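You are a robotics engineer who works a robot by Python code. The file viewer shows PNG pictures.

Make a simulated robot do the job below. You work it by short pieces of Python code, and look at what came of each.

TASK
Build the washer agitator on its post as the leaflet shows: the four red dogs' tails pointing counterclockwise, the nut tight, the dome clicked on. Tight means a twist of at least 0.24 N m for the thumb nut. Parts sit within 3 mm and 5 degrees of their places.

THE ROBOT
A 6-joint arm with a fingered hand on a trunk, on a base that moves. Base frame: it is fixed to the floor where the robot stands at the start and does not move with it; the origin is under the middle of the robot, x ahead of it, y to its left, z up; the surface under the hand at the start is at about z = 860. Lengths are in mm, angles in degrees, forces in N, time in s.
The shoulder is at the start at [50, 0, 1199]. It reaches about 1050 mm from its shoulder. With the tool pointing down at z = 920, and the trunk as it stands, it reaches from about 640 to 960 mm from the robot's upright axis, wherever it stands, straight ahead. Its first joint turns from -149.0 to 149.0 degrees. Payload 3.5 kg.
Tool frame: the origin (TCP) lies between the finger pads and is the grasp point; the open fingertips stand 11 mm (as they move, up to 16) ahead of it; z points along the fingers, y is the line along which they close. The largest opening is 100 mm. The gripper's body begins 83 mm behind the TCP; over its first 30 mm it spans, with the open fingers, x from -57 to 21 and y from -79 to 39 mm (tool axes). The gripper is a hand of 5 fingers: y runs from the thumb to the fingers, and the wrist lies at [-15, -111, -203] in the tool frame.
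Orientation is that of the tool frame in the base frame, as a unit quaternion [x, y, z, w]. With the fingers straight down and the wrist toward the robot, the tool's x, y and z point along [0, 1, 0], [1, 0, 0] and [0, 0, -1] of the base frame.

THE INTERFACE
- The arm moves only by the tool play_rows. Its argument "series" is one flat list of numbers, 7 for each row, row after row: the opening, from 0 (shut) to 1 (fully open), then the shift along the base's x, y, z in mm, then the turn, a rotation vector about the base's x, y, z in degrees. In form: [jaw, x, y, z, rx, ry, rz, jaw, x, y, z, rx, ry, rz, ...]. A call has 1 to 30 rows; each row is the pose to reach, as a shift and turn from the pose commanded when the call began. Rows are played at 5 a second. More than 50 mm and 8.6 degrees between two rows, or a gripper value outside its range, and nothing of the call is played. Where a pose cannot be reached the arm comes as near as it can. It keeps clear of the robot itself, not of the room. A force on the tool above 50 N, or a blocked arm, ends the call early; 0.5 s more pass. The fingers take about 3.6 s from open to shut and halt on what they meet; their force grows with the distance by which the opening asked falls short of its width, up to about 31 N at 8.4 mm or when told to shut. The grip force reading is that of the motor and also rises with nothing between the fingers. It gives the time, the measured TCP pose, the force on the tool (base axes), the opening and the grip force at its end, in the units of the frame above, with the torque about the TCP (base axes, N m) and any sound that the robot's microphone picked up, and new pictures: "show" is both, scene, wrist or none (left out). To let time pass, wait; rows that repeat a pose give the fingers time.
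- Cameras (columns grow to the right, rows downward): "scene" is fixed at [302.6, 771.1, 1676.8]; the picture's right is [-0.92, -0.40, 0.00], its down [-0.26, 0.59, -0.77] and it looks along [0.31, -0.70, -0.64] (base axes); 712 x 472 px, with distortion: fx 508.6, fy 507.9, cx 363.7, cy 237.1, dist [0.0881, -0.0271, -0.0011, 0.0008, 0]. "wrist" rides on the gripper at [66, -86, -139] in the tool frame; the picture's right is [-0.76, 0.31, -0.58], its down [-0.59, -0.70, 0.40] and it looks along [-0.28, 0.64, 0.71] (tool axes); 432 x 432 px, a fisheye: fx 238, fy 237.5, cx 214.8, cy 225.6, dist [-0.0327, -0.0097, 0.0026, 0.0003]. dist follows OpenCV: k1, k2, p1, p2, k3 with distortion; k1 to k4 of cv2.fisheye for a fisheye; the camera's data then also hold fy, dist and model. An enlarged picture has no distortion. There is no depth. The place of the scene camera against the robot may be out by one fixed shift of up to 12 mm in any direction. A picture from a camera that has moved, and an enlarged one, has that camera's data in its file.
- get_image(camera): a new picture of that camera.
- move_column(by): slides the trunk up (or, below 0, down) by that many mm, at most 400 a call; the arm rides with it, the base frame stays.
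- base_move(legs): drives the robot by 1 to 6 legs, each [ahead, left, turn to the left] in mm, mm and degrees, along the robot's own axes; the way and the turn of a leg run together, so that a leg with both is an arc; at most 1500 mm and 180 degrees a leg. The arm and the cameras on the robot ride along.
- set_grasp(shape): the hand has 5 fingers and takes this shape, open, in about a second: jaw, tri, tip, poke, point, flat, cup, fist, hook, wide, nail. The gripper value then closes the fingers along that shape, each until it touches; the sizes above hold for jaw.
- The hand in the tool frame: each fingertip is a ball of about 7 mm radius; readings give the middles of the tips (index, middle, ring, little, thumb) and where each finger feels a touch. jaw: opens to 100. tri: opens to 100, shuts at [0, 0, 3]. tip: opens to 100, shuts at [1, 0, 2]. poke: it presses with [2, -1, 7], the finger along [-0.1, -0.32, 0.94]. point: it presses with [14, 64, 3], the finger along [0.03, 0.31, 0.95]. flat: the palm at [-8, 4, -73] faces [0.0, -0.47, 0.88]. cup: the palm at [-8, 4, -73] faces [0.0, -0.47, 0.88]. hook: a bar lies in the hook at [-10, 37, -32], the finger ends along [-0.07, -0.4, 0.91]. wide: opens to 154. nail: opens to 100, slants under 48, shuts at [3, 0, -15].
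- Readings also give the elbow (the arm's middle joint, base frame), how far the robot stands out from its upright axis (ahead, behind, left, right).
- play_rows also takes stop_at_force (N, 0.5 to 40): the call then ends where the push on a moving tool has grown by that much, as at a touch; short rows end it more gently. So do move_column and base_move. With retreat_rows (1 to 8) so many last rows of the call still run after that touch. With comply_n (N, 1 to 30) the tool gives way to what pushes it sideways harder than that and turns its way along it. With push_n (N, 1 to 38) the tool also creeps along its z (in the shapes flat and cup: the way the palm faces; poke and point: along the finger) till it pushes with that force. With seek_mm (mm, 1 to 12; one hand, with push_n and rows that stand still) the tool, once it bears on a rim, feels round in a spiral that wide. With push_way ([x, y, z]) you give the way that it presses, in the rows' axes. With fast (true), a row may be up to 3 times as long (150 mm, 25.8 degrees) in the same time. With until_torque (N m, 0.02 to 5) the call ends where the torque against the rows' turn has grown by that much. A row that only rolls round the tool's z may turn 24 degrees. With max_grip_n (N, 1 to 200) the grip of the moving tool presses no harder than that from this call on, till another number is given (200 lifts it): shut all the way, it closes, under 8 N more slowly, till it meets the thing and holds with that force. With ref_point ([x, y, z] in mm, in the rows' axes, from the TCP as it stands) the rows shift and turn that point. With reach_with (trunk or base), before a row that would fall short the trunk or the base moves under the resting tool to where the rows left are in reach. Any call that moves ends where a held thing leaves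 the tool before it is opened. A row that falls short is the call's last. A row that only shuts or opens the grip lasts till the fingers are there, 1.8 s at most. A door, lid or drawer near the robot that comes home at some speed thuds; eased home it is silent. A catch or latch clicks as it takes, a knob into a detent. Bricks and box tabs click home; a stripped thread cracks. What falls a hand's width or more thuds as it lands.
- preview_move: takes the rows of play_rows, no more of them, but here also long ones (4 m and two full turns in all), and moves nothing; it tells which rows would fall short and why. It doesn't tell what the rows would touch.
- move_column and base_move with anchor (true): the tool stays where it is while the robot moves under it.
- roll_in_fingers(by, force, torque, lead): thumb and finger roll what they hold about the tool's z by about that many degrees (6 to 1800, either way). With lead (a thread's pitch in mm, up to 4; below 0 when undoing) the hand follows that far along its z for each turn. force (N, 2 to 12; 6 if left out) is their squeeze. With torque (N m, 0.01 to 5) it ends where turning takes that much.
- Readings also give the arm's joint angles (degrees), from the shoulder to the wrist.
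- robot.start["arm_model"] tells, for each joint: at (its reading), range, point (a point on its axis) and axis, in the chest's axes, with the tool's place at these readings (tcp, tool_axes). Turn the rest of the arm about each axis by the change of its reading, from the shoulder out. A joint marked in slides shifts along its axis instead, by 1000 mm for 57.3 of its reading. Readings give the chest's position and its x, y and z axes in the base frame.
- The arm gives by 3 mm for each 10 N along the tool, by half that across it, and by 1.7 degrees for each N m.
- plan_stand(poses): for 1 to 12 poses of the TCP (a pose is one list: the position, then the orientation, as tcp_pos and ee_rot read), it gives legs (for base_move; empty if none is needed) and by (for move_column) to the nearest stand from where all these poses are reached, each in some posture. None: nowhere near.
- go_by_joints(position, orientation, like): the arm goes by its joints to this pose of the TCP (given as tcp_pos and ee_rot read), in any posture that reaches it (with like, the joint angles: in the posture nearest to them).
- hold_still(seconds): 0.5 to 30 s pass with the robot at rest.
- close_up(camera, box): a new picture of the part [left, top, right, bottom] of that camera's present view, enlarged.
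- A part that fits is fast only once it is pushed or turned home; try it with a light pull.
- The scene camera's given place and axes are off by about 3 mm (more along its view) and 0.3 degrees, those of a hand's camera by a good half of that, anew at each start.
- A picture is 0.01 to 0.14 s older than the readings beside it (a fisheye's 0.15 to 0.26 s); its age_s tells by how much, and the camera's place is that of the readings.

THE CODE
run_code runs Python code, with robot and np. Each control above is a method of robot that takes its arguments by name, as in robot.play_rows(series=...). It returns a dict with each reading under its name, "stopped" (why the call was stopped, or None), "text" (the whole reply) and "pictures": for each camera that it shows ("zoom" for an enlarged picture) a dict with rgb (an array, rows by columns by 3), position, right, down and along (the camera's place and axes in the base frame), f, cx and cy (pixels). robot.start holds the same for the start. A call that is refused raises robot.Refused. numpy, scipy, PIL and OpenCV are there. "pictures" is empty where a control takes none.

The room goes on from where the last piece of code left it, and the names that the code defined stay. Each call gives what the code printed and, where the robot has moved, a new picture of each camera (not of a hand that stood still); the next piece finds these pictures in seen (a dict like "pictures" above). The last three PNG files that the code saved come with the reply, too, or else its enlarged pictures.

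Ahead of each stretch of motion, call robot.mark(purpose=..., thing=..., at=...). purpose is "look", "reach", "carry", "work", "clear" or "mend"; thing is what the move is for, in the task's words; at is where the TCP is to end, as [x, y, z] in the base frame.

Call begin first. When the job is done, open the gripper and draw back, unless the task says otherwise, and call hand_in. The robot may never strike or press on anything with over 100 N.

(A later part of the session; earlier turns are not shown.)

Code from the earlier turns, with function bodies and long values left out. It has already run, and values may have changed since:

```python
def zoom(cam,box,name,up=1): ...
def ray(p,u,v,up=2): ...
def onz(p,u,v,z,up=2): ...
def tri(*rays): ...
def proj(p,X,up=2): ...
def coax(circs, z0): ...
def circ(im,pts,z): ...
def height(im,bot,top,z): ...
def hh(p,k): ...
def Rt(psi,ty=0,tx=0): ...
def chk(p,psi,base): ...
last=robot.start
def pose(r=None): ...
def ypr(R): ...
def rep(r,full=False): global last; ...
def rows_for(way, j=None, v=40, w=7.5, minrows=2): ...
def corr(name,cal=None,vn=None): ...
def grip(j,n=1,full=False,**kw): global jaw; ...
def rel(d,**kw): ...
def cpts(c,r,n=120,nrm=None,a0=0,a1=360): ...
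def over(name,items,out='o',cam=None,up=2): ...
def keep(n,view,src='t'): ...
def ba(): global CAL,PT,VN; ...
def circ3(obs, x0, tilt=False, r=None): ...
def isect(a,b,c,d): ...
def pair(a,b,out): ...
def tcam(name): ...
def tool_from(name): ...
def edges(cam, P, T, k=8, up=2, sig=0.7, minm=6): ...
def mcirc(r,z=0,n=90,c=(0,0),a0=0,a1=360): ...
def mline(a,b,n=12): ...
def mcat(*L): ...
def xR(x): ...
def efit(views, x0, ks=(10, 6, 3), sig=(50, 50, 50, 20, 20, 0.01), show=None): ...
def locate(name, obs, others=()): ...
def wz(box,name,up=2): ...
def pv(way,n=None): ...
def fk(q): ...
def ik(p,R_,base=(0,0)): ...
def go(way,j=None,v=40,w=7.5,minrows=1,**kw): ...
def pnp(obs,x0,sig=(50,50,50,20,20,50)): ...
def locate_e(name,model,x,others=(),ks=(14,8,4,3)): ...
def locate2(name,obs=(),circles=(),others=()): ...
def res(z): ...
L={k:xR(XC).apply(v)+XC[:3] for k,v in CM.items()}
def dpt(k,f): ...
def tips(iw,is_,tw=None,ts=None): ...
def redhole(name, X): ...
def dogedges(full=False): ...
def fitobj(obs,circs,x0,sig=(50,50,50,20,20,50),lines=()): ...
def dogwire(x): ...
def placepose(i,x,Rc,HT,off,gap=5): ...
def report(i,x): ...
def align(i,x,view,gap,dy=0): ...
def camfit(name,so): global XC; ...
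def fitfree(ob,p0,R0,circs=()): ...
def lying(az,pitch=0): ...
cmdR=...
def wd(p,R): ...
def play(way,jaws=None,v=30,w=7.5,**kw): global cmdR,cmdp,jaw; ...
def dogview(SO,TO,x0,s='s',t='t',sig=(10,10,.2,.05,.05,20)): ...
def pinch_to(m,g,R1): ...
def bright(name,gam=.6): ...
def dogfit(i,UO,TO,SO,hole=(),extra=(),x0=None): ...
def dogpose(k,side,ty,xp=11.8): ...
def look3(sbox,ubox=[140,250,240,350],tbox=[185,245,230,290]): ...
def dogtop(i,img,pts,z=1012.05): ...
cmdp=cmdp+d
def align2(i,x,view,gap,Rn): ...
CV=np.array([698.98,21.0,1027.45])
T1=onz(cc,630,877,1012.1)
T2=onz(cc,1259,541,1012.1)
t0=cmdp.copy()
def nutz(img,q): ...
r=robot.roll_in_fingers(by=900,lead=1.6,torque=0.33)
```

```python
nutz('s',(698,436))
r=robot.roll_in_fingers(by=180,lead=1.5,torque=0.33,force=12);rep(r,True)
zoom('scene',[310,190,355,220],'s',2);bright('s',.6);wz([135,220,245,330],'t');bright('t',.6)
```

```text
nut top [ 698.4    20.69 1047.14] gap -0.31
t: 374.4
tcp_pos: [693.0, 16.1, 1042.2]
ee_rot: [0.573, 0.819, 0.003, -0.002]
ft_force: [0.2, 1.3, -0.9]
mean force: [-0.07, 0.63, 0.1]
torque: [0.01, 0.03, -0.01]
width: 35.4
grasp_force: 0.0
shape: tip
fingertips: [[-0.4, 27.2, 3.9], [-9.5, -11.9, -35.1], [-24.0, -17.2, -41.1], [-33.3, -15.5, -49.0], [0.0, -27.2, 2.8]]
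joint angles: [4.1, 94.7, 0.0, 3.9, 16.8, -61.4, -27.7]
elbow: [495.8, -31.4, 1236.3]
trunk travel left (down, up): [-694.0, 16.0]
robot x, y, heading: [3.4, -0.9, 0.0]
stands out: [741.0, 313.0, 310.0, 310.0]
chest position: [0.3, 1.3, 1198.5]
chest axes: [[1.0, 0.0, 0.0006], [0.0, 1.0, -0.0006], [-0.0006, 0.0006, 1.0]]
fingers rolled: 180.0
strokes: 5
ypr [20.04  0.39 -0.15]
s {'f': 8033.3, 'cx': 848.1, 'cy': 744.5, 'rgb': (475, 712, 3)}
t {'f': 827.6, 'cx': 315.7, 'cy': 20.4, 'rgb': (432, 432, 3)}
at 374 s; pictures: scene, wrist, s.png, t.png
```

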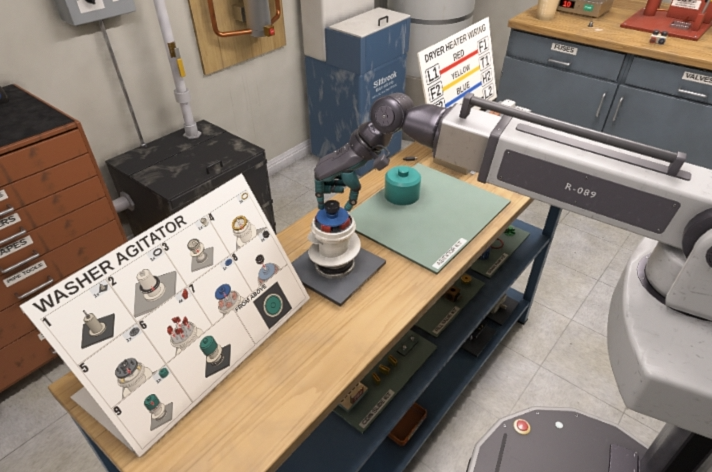

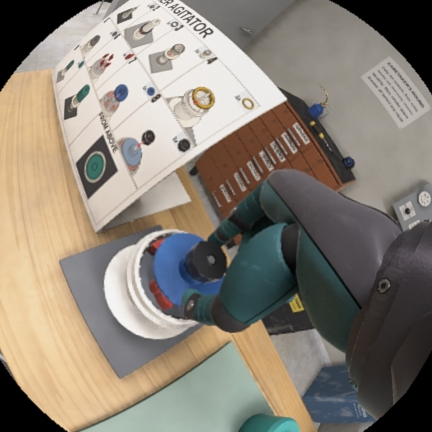

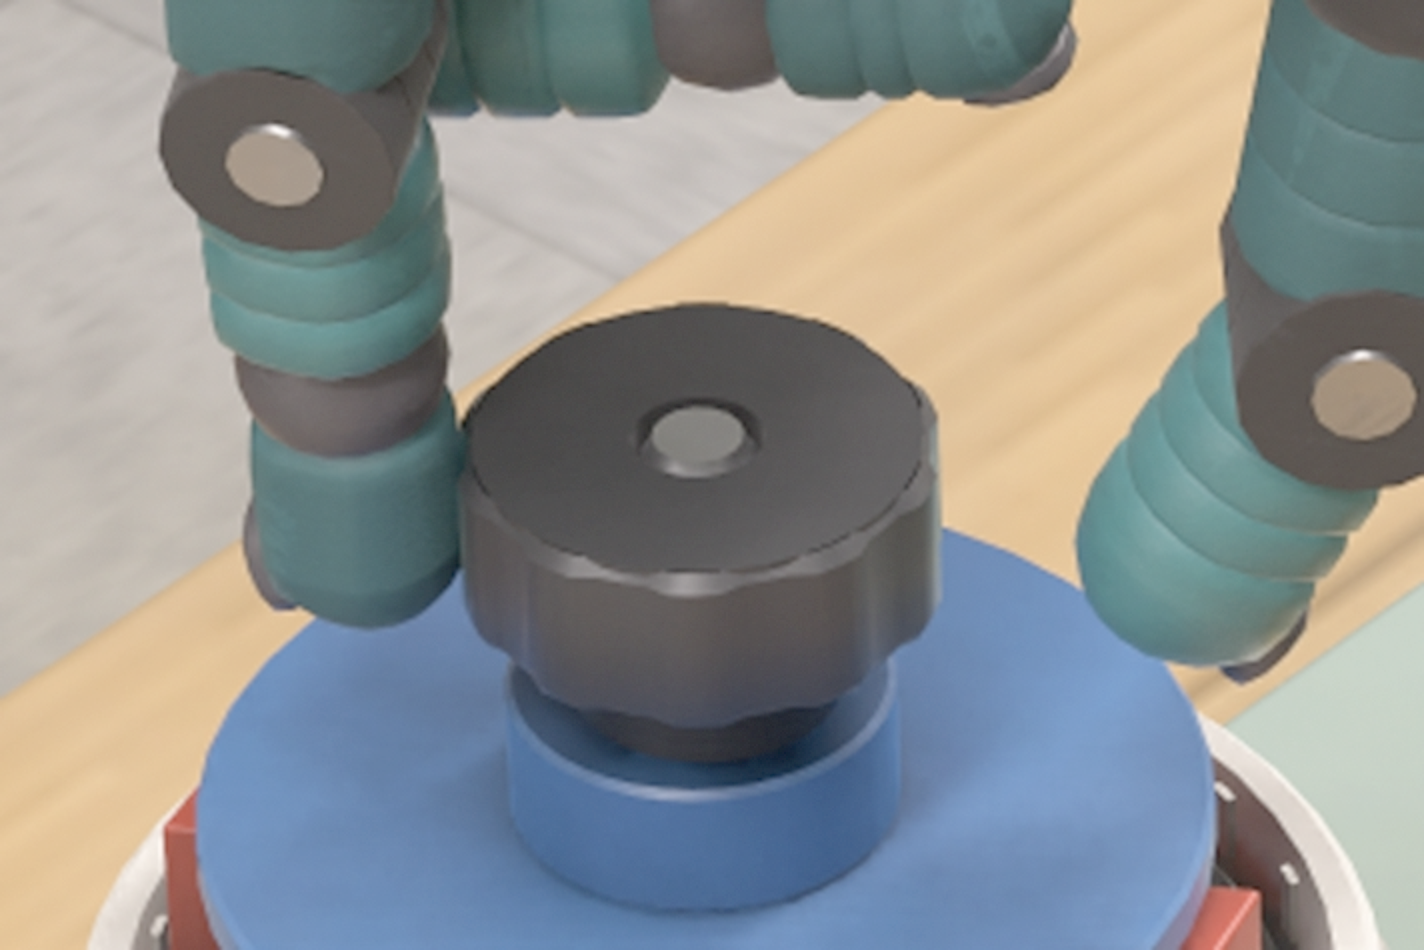

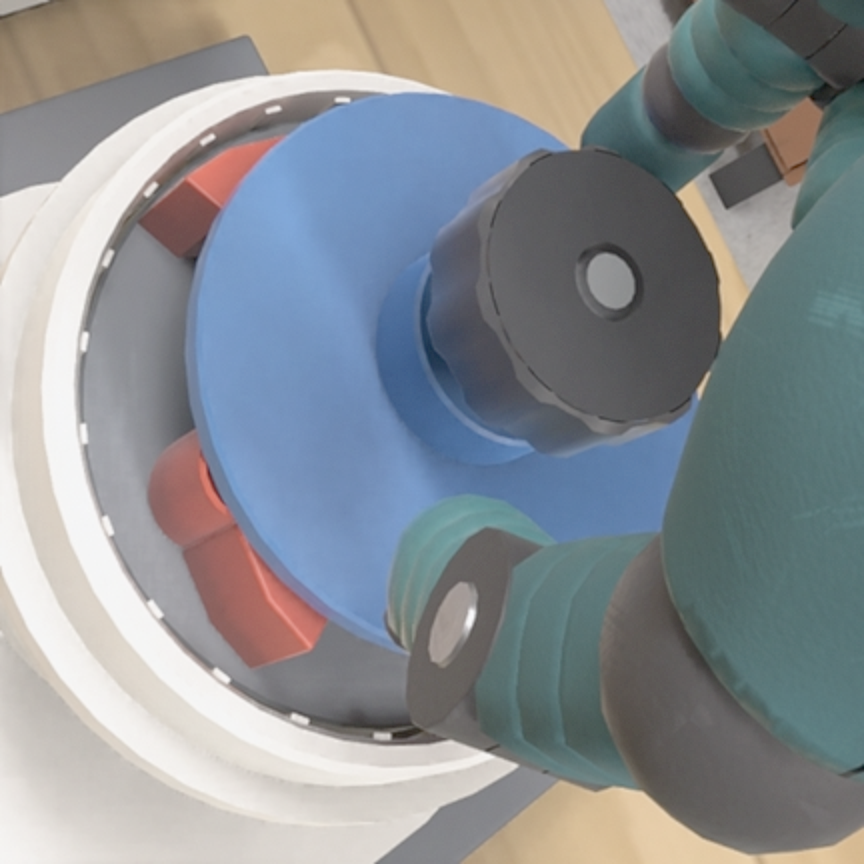

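```python
NT=np.array([698.55,20.75,1047.1])
locate2('t',[('t',NT,(610,282)),('t',T1,(186,176)),('t',T2,(313,651))])
p,R_=tool_from('t');print('nut in tool',R_.inv().apply(NT-p))
d=NT-(p+R_.apply([2.4,2.3,.6]));print(d)
cmdp,cmdR=pose();jaw=.40
robot.mark(purpose='work',thing='thumb nut',at=(cmdp+d).tolist())
go((cmdp+d,cmdR),minrows=1)
grip(0,2,max_grip_n=25)
zoom('scene',[310,190,355,220],'s',2);bright('s',.6);wz([135,220,245,330],'t');bright('t',.6)
```

```text
view [ 1.11  0.27  1.26 -0.18  0.05  0.3 ] [ 1.85 -1.31 -1.78  2.55 -0.09 -1.18]
nut in tool [ 3.75  7.19 -3.9 ]
[4.14 2.93 4.5 ]
t 375.0 p [ 697.8   18.4 1046.9] ypr [20.04  0.41  0.01] F [0.8 0.  0.1] T [ 0.02 -0.01 -0.03] w 33.1 g 0.0 stop None {"joints allow a turn about the tool's z of": [130.0, -50.0]}
t 376.6 p [ 697.9   18.6 1046.4] ypr [20.2   0.38 -0.15] F [ 0.3 -0.3 -0.4] T [ 0.02 -0.02  0.02] w 23.5 g 25.4 stop None {'mean force': [0.76, 0.31, -0.13], 'touch': [[0.1, 14.9, 3.8], None, None, None, [0.5, -16.5, 3.5]], "joints allow a turn about the tool's z of": [130.0, -50.0]}
tips [[0.7, 17.7, 4.1], [-8.3, -14.6, -41.3], [-22.7, -19.3, -47.6], [-30.9, -18.3, -58.0], [-0.1, -21.1, 2.9]]
s {'f': 8033.3, 'cx': 848.1, 'cy': 744.5, 'rgb': (475, 712, 3)}
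t {'f': 827.6, 'cx': 315.7, 'cy': 20.4, 'rgb': (432, 432, 3)}
at 377 s; pictures: scene, wrist, s.png, t.png
```

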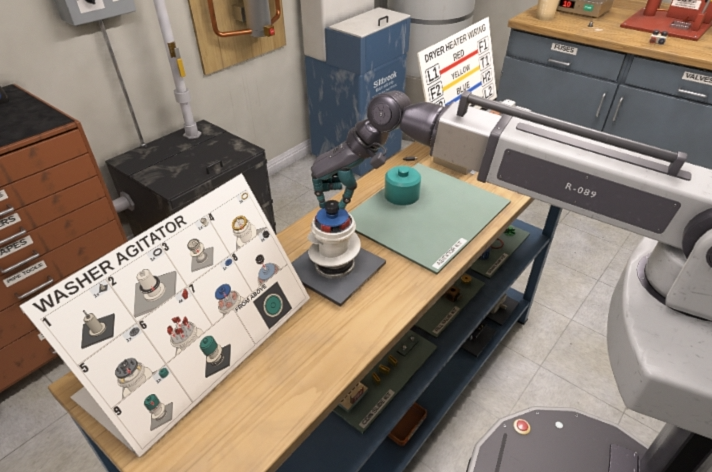

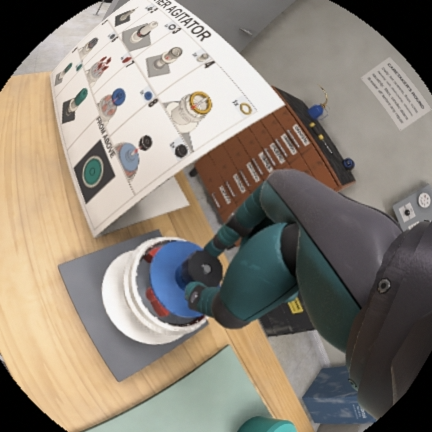

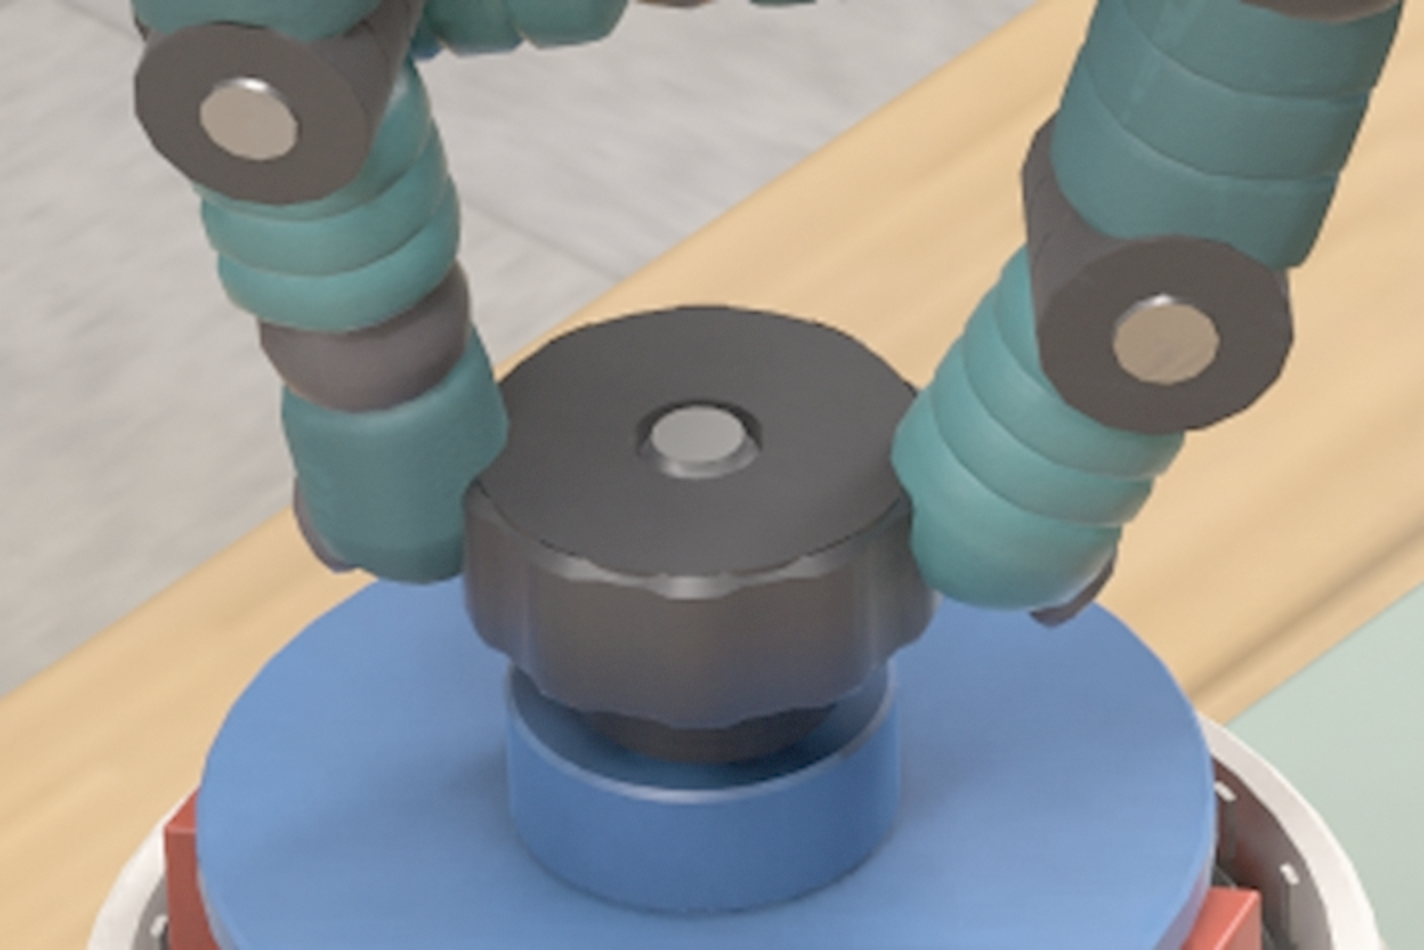

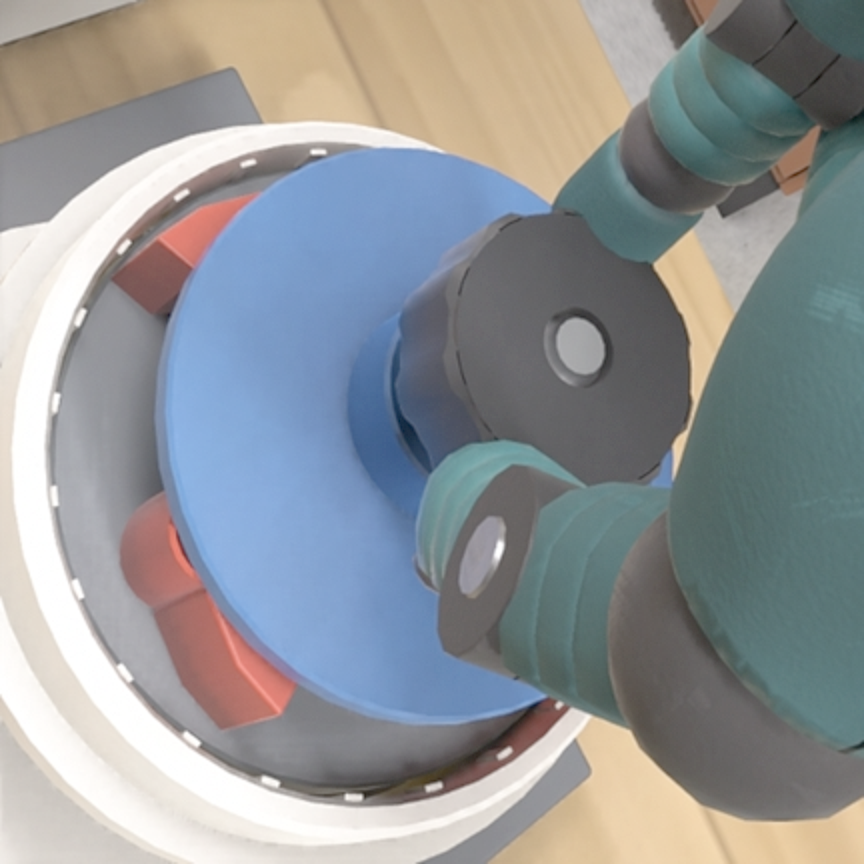

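```python
def twist(deg,step,tq):
    global cmdp,cmdR
    n=int(round(deg/step));Y=np.array([[0,0,0,0,0,0,-step*(k+1)] for k in range(n)],float)
    tx=robot.preview_move(series=Y.ravel().tolist())['text']
    if 'every row is in reach' not in tx: raise RuntimeError(tx)
    r=robot.play_rows(series=Y.ravel().tolist(),until_torque=tq);rep(r);print(r['fingertips']);cmdp,cmdR=pose();return r
twist(45,2.5,.32)
rep(robot.hold_still(seconds=.5))
zoom('scene',[310,190,355,220],'s',2);bright('s',.6);wz([135,220,245,330],'t');bright('t',.6)
```

```text
t 380.1 p [ 699.2   19.5 1046.1] ypr [-1.3   0.57 -0.24] F [1.3 0.4 0.4] T [0.02 0.03 0.28] w 19.4 g 25.4 stop stopped in row 10: the torque grew by the amount asked; the commanded pose is now the measured one {'touch': [[0.0, 15.2, 4.2], None, None, None, [0.3, -16.4, 2.6]], "joints allow a turn about the tool's z of": [110.0, -70.0], 'stopped in row 10': 'the torque grew by the amount asked; the commanded pose is now the measured one'}
[[1.5, 17.8, 4.4], [-7.8, -15.0, -49.0], [-22.5, -18.3, -55.2], [-31.4, -17.8, -63.4], [-0.5, -20.6, 2.9]]
t 380.6 p [ 699.    19.  1046.1] ypr [-1.3   0.57 -0.24] F [ 0.7 -1.8  0.5] T [-0.05 -0.07  0.32] w 19.5 g 24.7 stop None {'mean force': [0.77, -1.05, -0.27], 'touch': [[0.3, 15.1, 4.1], None, None, None, [1.0, -17.1, 2.8]]}
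s {'f': 8033.3, 'cx': 848.1, 'cy': 744.5, 'rgb': (475, 712, 3)}
t {'f': 827.6, 'cx': 315.7, 'cy': 20.4, 'rgb': (432, 432, 3)}
at 381 s; pictures: scene, wrist, s.png, t.png
```

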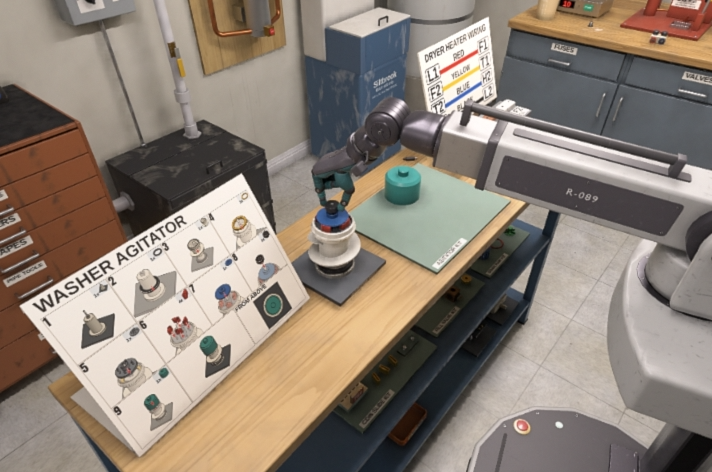

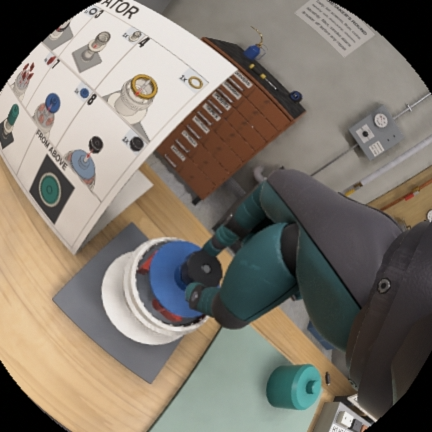

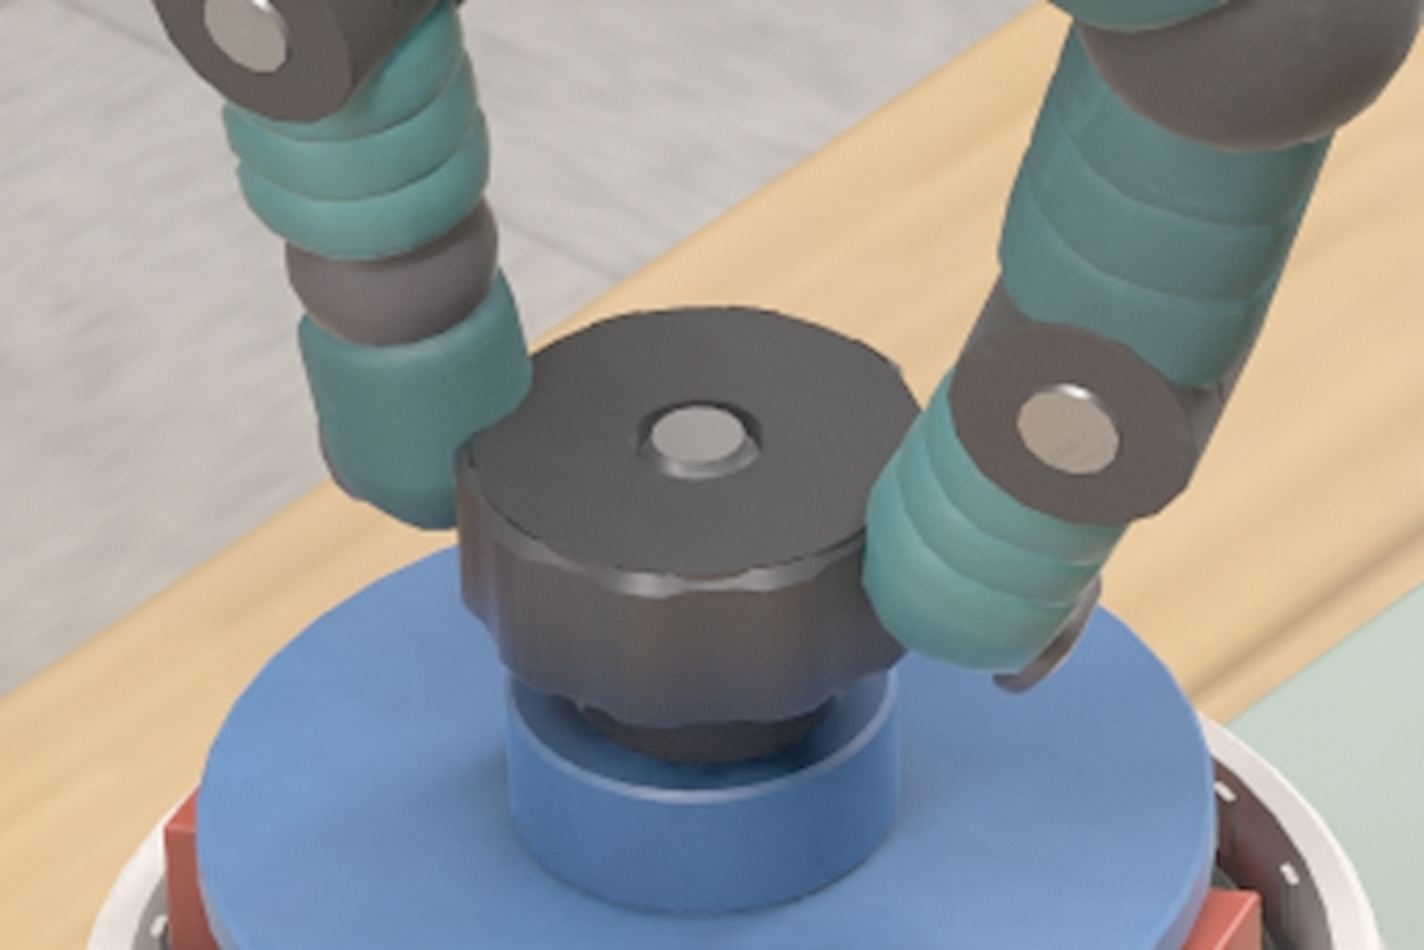

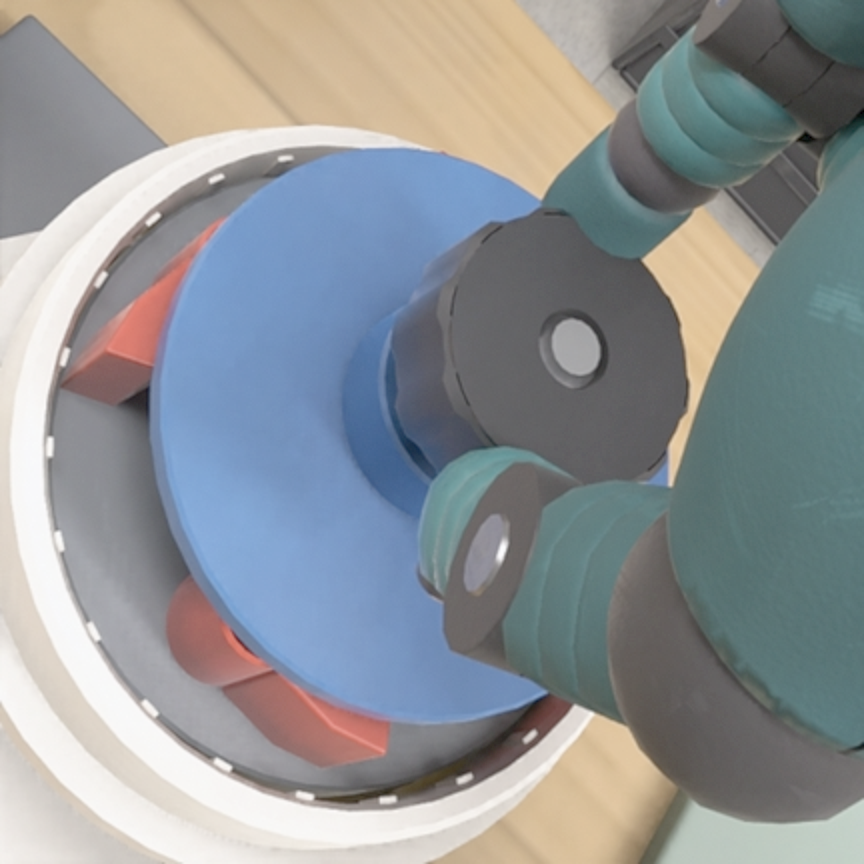

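```python
r=robot.play_rows(series=[0,0,0,0,0,0,-1.5, 0,0,0,0,0,0,-3]);rep(r);Ts=[r['torque'][2]]
for k in range(2): r=rep(robot.hold_still(seconds=.5));Ts.append(r['torque'][2])
print(Ts,np.mean(Ts));cmdp,cmdR=pose()
zoom('scene',[375,160,435,208],'d',2);zoom('scene',[295,215,375,285],'a',2);zoom('scene',[310,190,355,220],'s',2);bright('s',.6)
```

```text
t 381.3 p [ 699.    19.3 1046.1] ypr [-4.3   0.5  -0.31] F [ 2.3 -1.7 -0.3] T [ 0.03 -0.01  0.41] w 19.5 g 25.1 stop None {'touch': [[0.5, 14.6, 2.5], None, None, None, [0.2, -17.9, 3.4]], "joints allow a turn about the tool's z of": [110.0, -80.0]}
t 381.8 p [ 699.1   19.4 1046. ] ypr [-4.21  0.5  -0.31] F [ 1.8 -0.9  0.2] T [0.04 0.03 0.41] w 19.5 g 25.1 stop None {'mean force': [1.92, -0.68, 0.33], 'touch': [[-1.0, 14.6, 2.5], None, None, None, [0.4, -17.1, 3.3]]}
t 382.3 p [ 699.2   19.3 1046. ] ypr [-4.21  0.5  -0.31] F [ 2.2  0.  -0.1] T [0.02 0.05 0.39] w 19.5 g 25.6 stop None {'mean force': [1.54, -0.94, -0.08], 'touch': [[-0.9, 15.0, 2.1], None, None, None, [0.2, -16.9, 3.1]]}
[0.41, 0.41, 0.39] 0.4033333333333333
d {'f': 5027.5, 'cx': -51.6, 'cy': 761.4, 'rgb': (475, 712, 3)}
a {'f': 3446.7, 'cx': 550.1, 'cy': 149.7, 'rgb': (475, 712, 3)}
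s {'f': 8033.3, 'cx': 848.1, 'cy': 744.5, 'rgb': (475, 712, 3)}
at 382 s; pictures: scene, wrist, d.png, a.png, s.png
```

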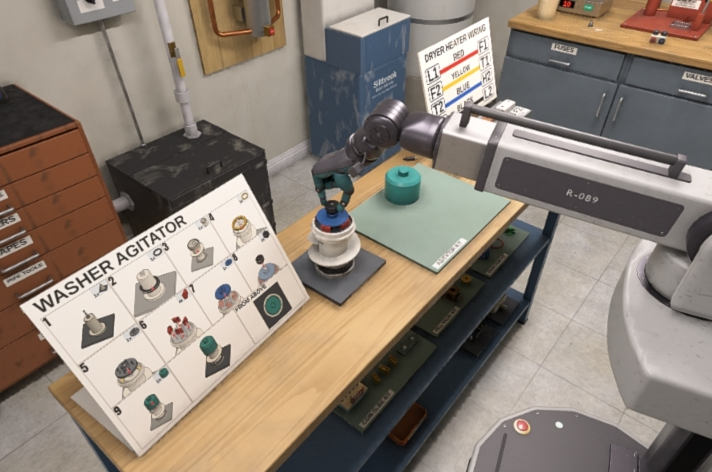

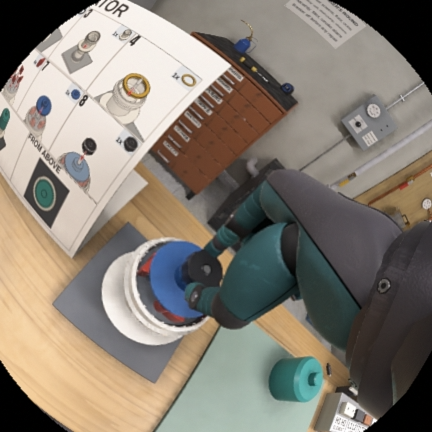

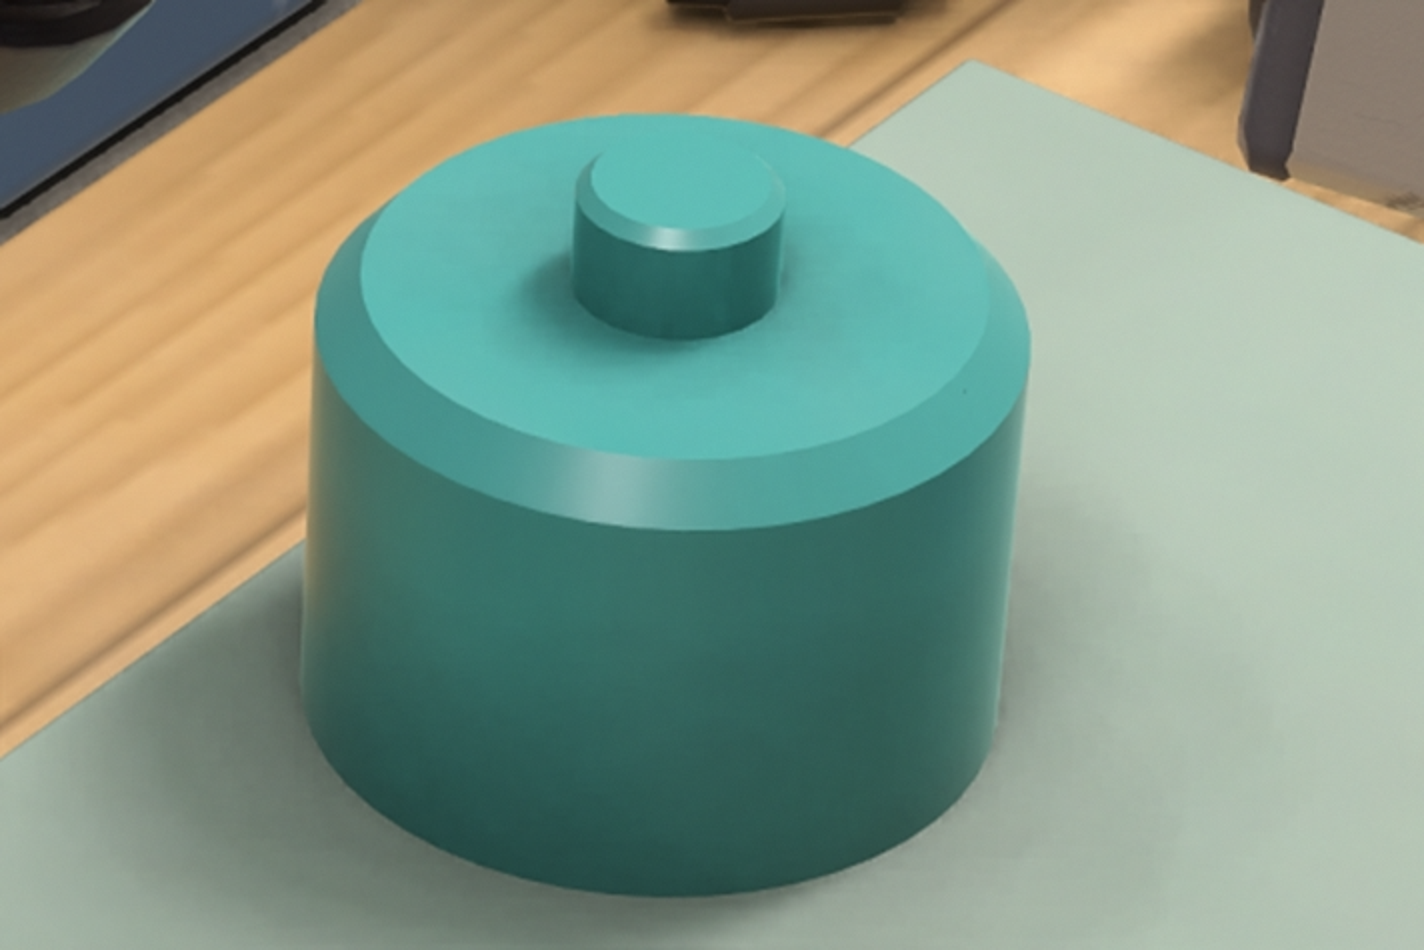

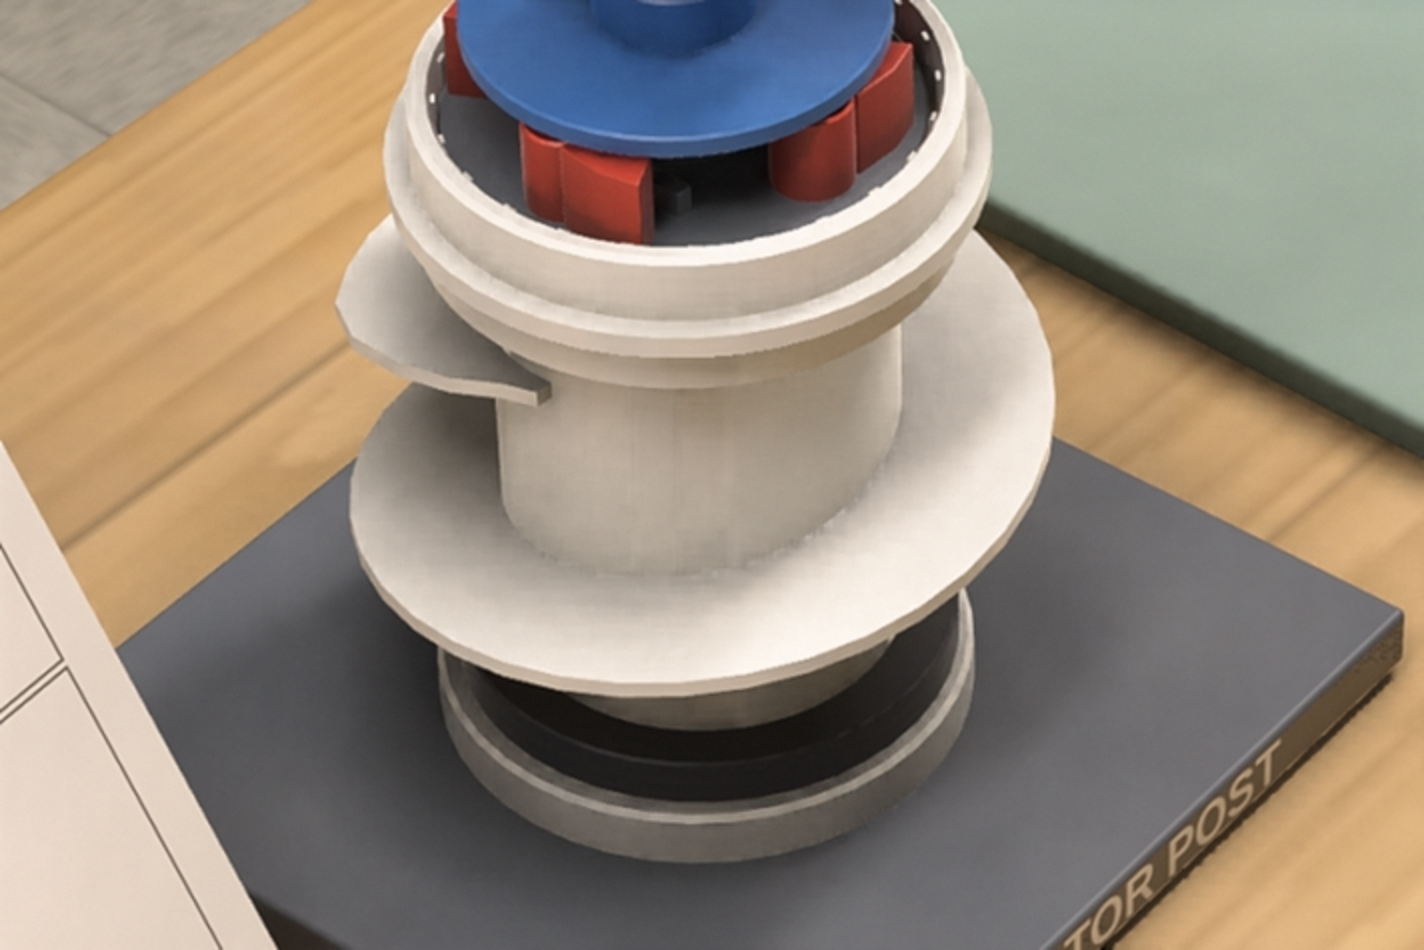

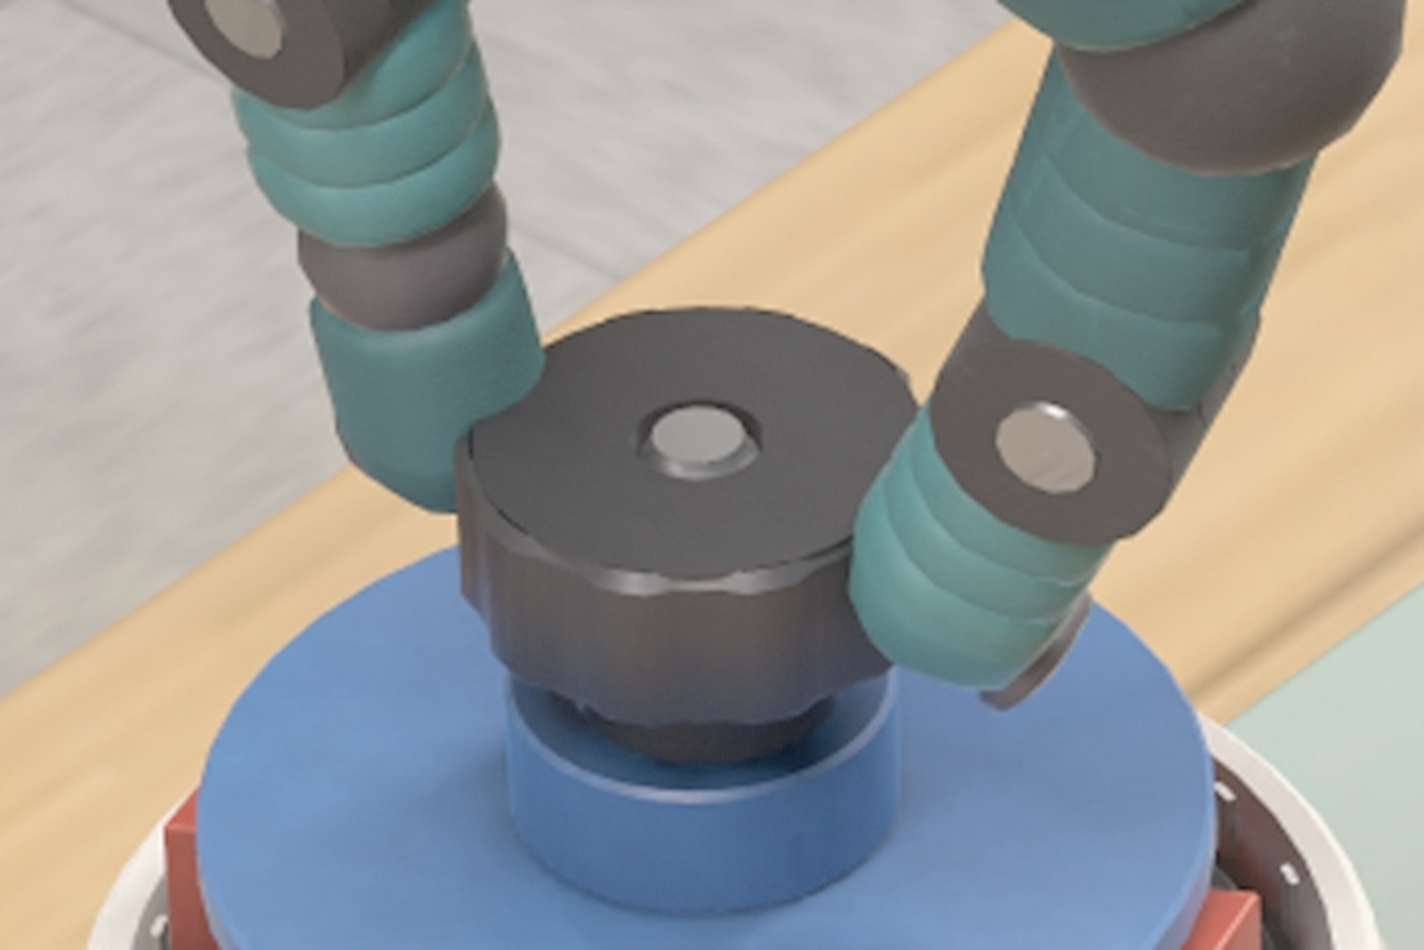

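```python
xd=fitobj([('d',(0,0,0),(681,180))],[('d',(0,0,-16),42,[(361,275),(400,365),(520,436),(690,459),(860,428),(965,360),(660,113),(500,135),(860,150)]),('d',(0,0,-81.8),48,[(310,725),(400,825),(550,884),(680,897),(850,870),(965,790)])],np.r_[PT['dome'],0,0,0],sig=(5,5,.2,.1,.1,.1))
K=xd[:3];R1=Rt(0,0);t=K-np.array([0.3,-2,2])-R1.apply([2.2,3.2,.3]);print(t)
way=[(cmdp+[0,0,34],cmdR),([690,-70,1075],Rt(-2,0)),(t+[3,35,55],R1),(t+[0,0,20],R1)]
Y=rows_for(way,None,24,7.5,1);print(Y[:5,1:4].round(1))
robot.mark(purpose='clear',thing='thumb nut',at=(cmdp+[0,0,34]).tolist())
grip(.46,1)
robot.mark(purpose='reach',thing='dome',at=t.tolist())
play(way,v=24);rep(robot.hold_still(seconds=.5));print(last['fingertips'])
zoom('scene',[305,198,362,236],'c',2);zoom('scene',[378,155,428,188],'s',2);wz([135,215,245,325],'t');bright('t',.7)
```

```text
fit [ 659.56 -308.64  950.11   -0.09    0.13   -0.  ] sd [0.13 0.29 0.2  0.08 0.08 0.1 ] 
res [-0.97  0.51  2.29 -1.27 -3.34  0.98  4.46  2.39 -0.65 -1.85 -2.91  0.88 -0.04 -1.43 -2.31 -4.76  0.6 ]
[ 656.06 -308.84  948.41]
[[  0.    0.    7.7]
 [ -0.4  -4.   18.8]
 [ -1.6 -15.6  29.5]
 [ -3.6 -34.9  32. ]
 [ -6.  -57.8  30.8]]
t 384.8 p [ 698.7   19.3 1046.1] ypr [-4.95  0.5  -0.3 ] F [ 0.3 -0.5  0. ] T [ 0.05 -0.01  0.  ] w 54.8 g 0.1 stop None {'mean force': [0.56, -0.12, 0.03], "joints allow a turn about the tool's z of": [110.0, -80.0]}
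tips [[-0.2, 29.9, 3.9], [-8.9, -12.0, -32.2], [-23.6, -16.7, -40.4], [-33.5, -16.2, -48.5], [-0.3, -32.1, 3.1]]
t 389.8 p [ 655.5 -309.5  968.6] ypr [-1.21  0.24 -0.08] F [-0.2  0.6  0.2] T [-0.03 -0.01  0.  ] w 54.8 g 0.0 stop None {"joints allow a turn about the tool's z of": [150.0, -100.0]}
t 390.4 p [ 655.7 -309.1  968.8] ypr [-1.21  0.24 -0.08] F [ 0.1  0.4 -0.1] T [0.   0.02 0.  ] w 54.8 g 0.1 stop None {'mean force': [0.17, 0.08, -0.24]}
[[-0.2, 29.9, 3.9], [-8.9, -12.0, -32.2], [-23.6, -16.7, -40.4], [-33.5, -16.2, -48.5], [-0.3, -32.1, 3.1]]
c {'f': 6352.7, 'cx': 732.7, 'cy': 488.4, 'rgb': (475, 712, 3)}
s {'f': 7252.9, 'cx': -203.0, 'cy': 1171.4, 'rgb': (475, 712, 3)}
t {'f': 835.7, 'cx': 316.0, 'cy': 38.9, 'rgb': (432, 432, 3)}
at 392 s; pictures: scene, wrist, c.png, s.png, t.png
```

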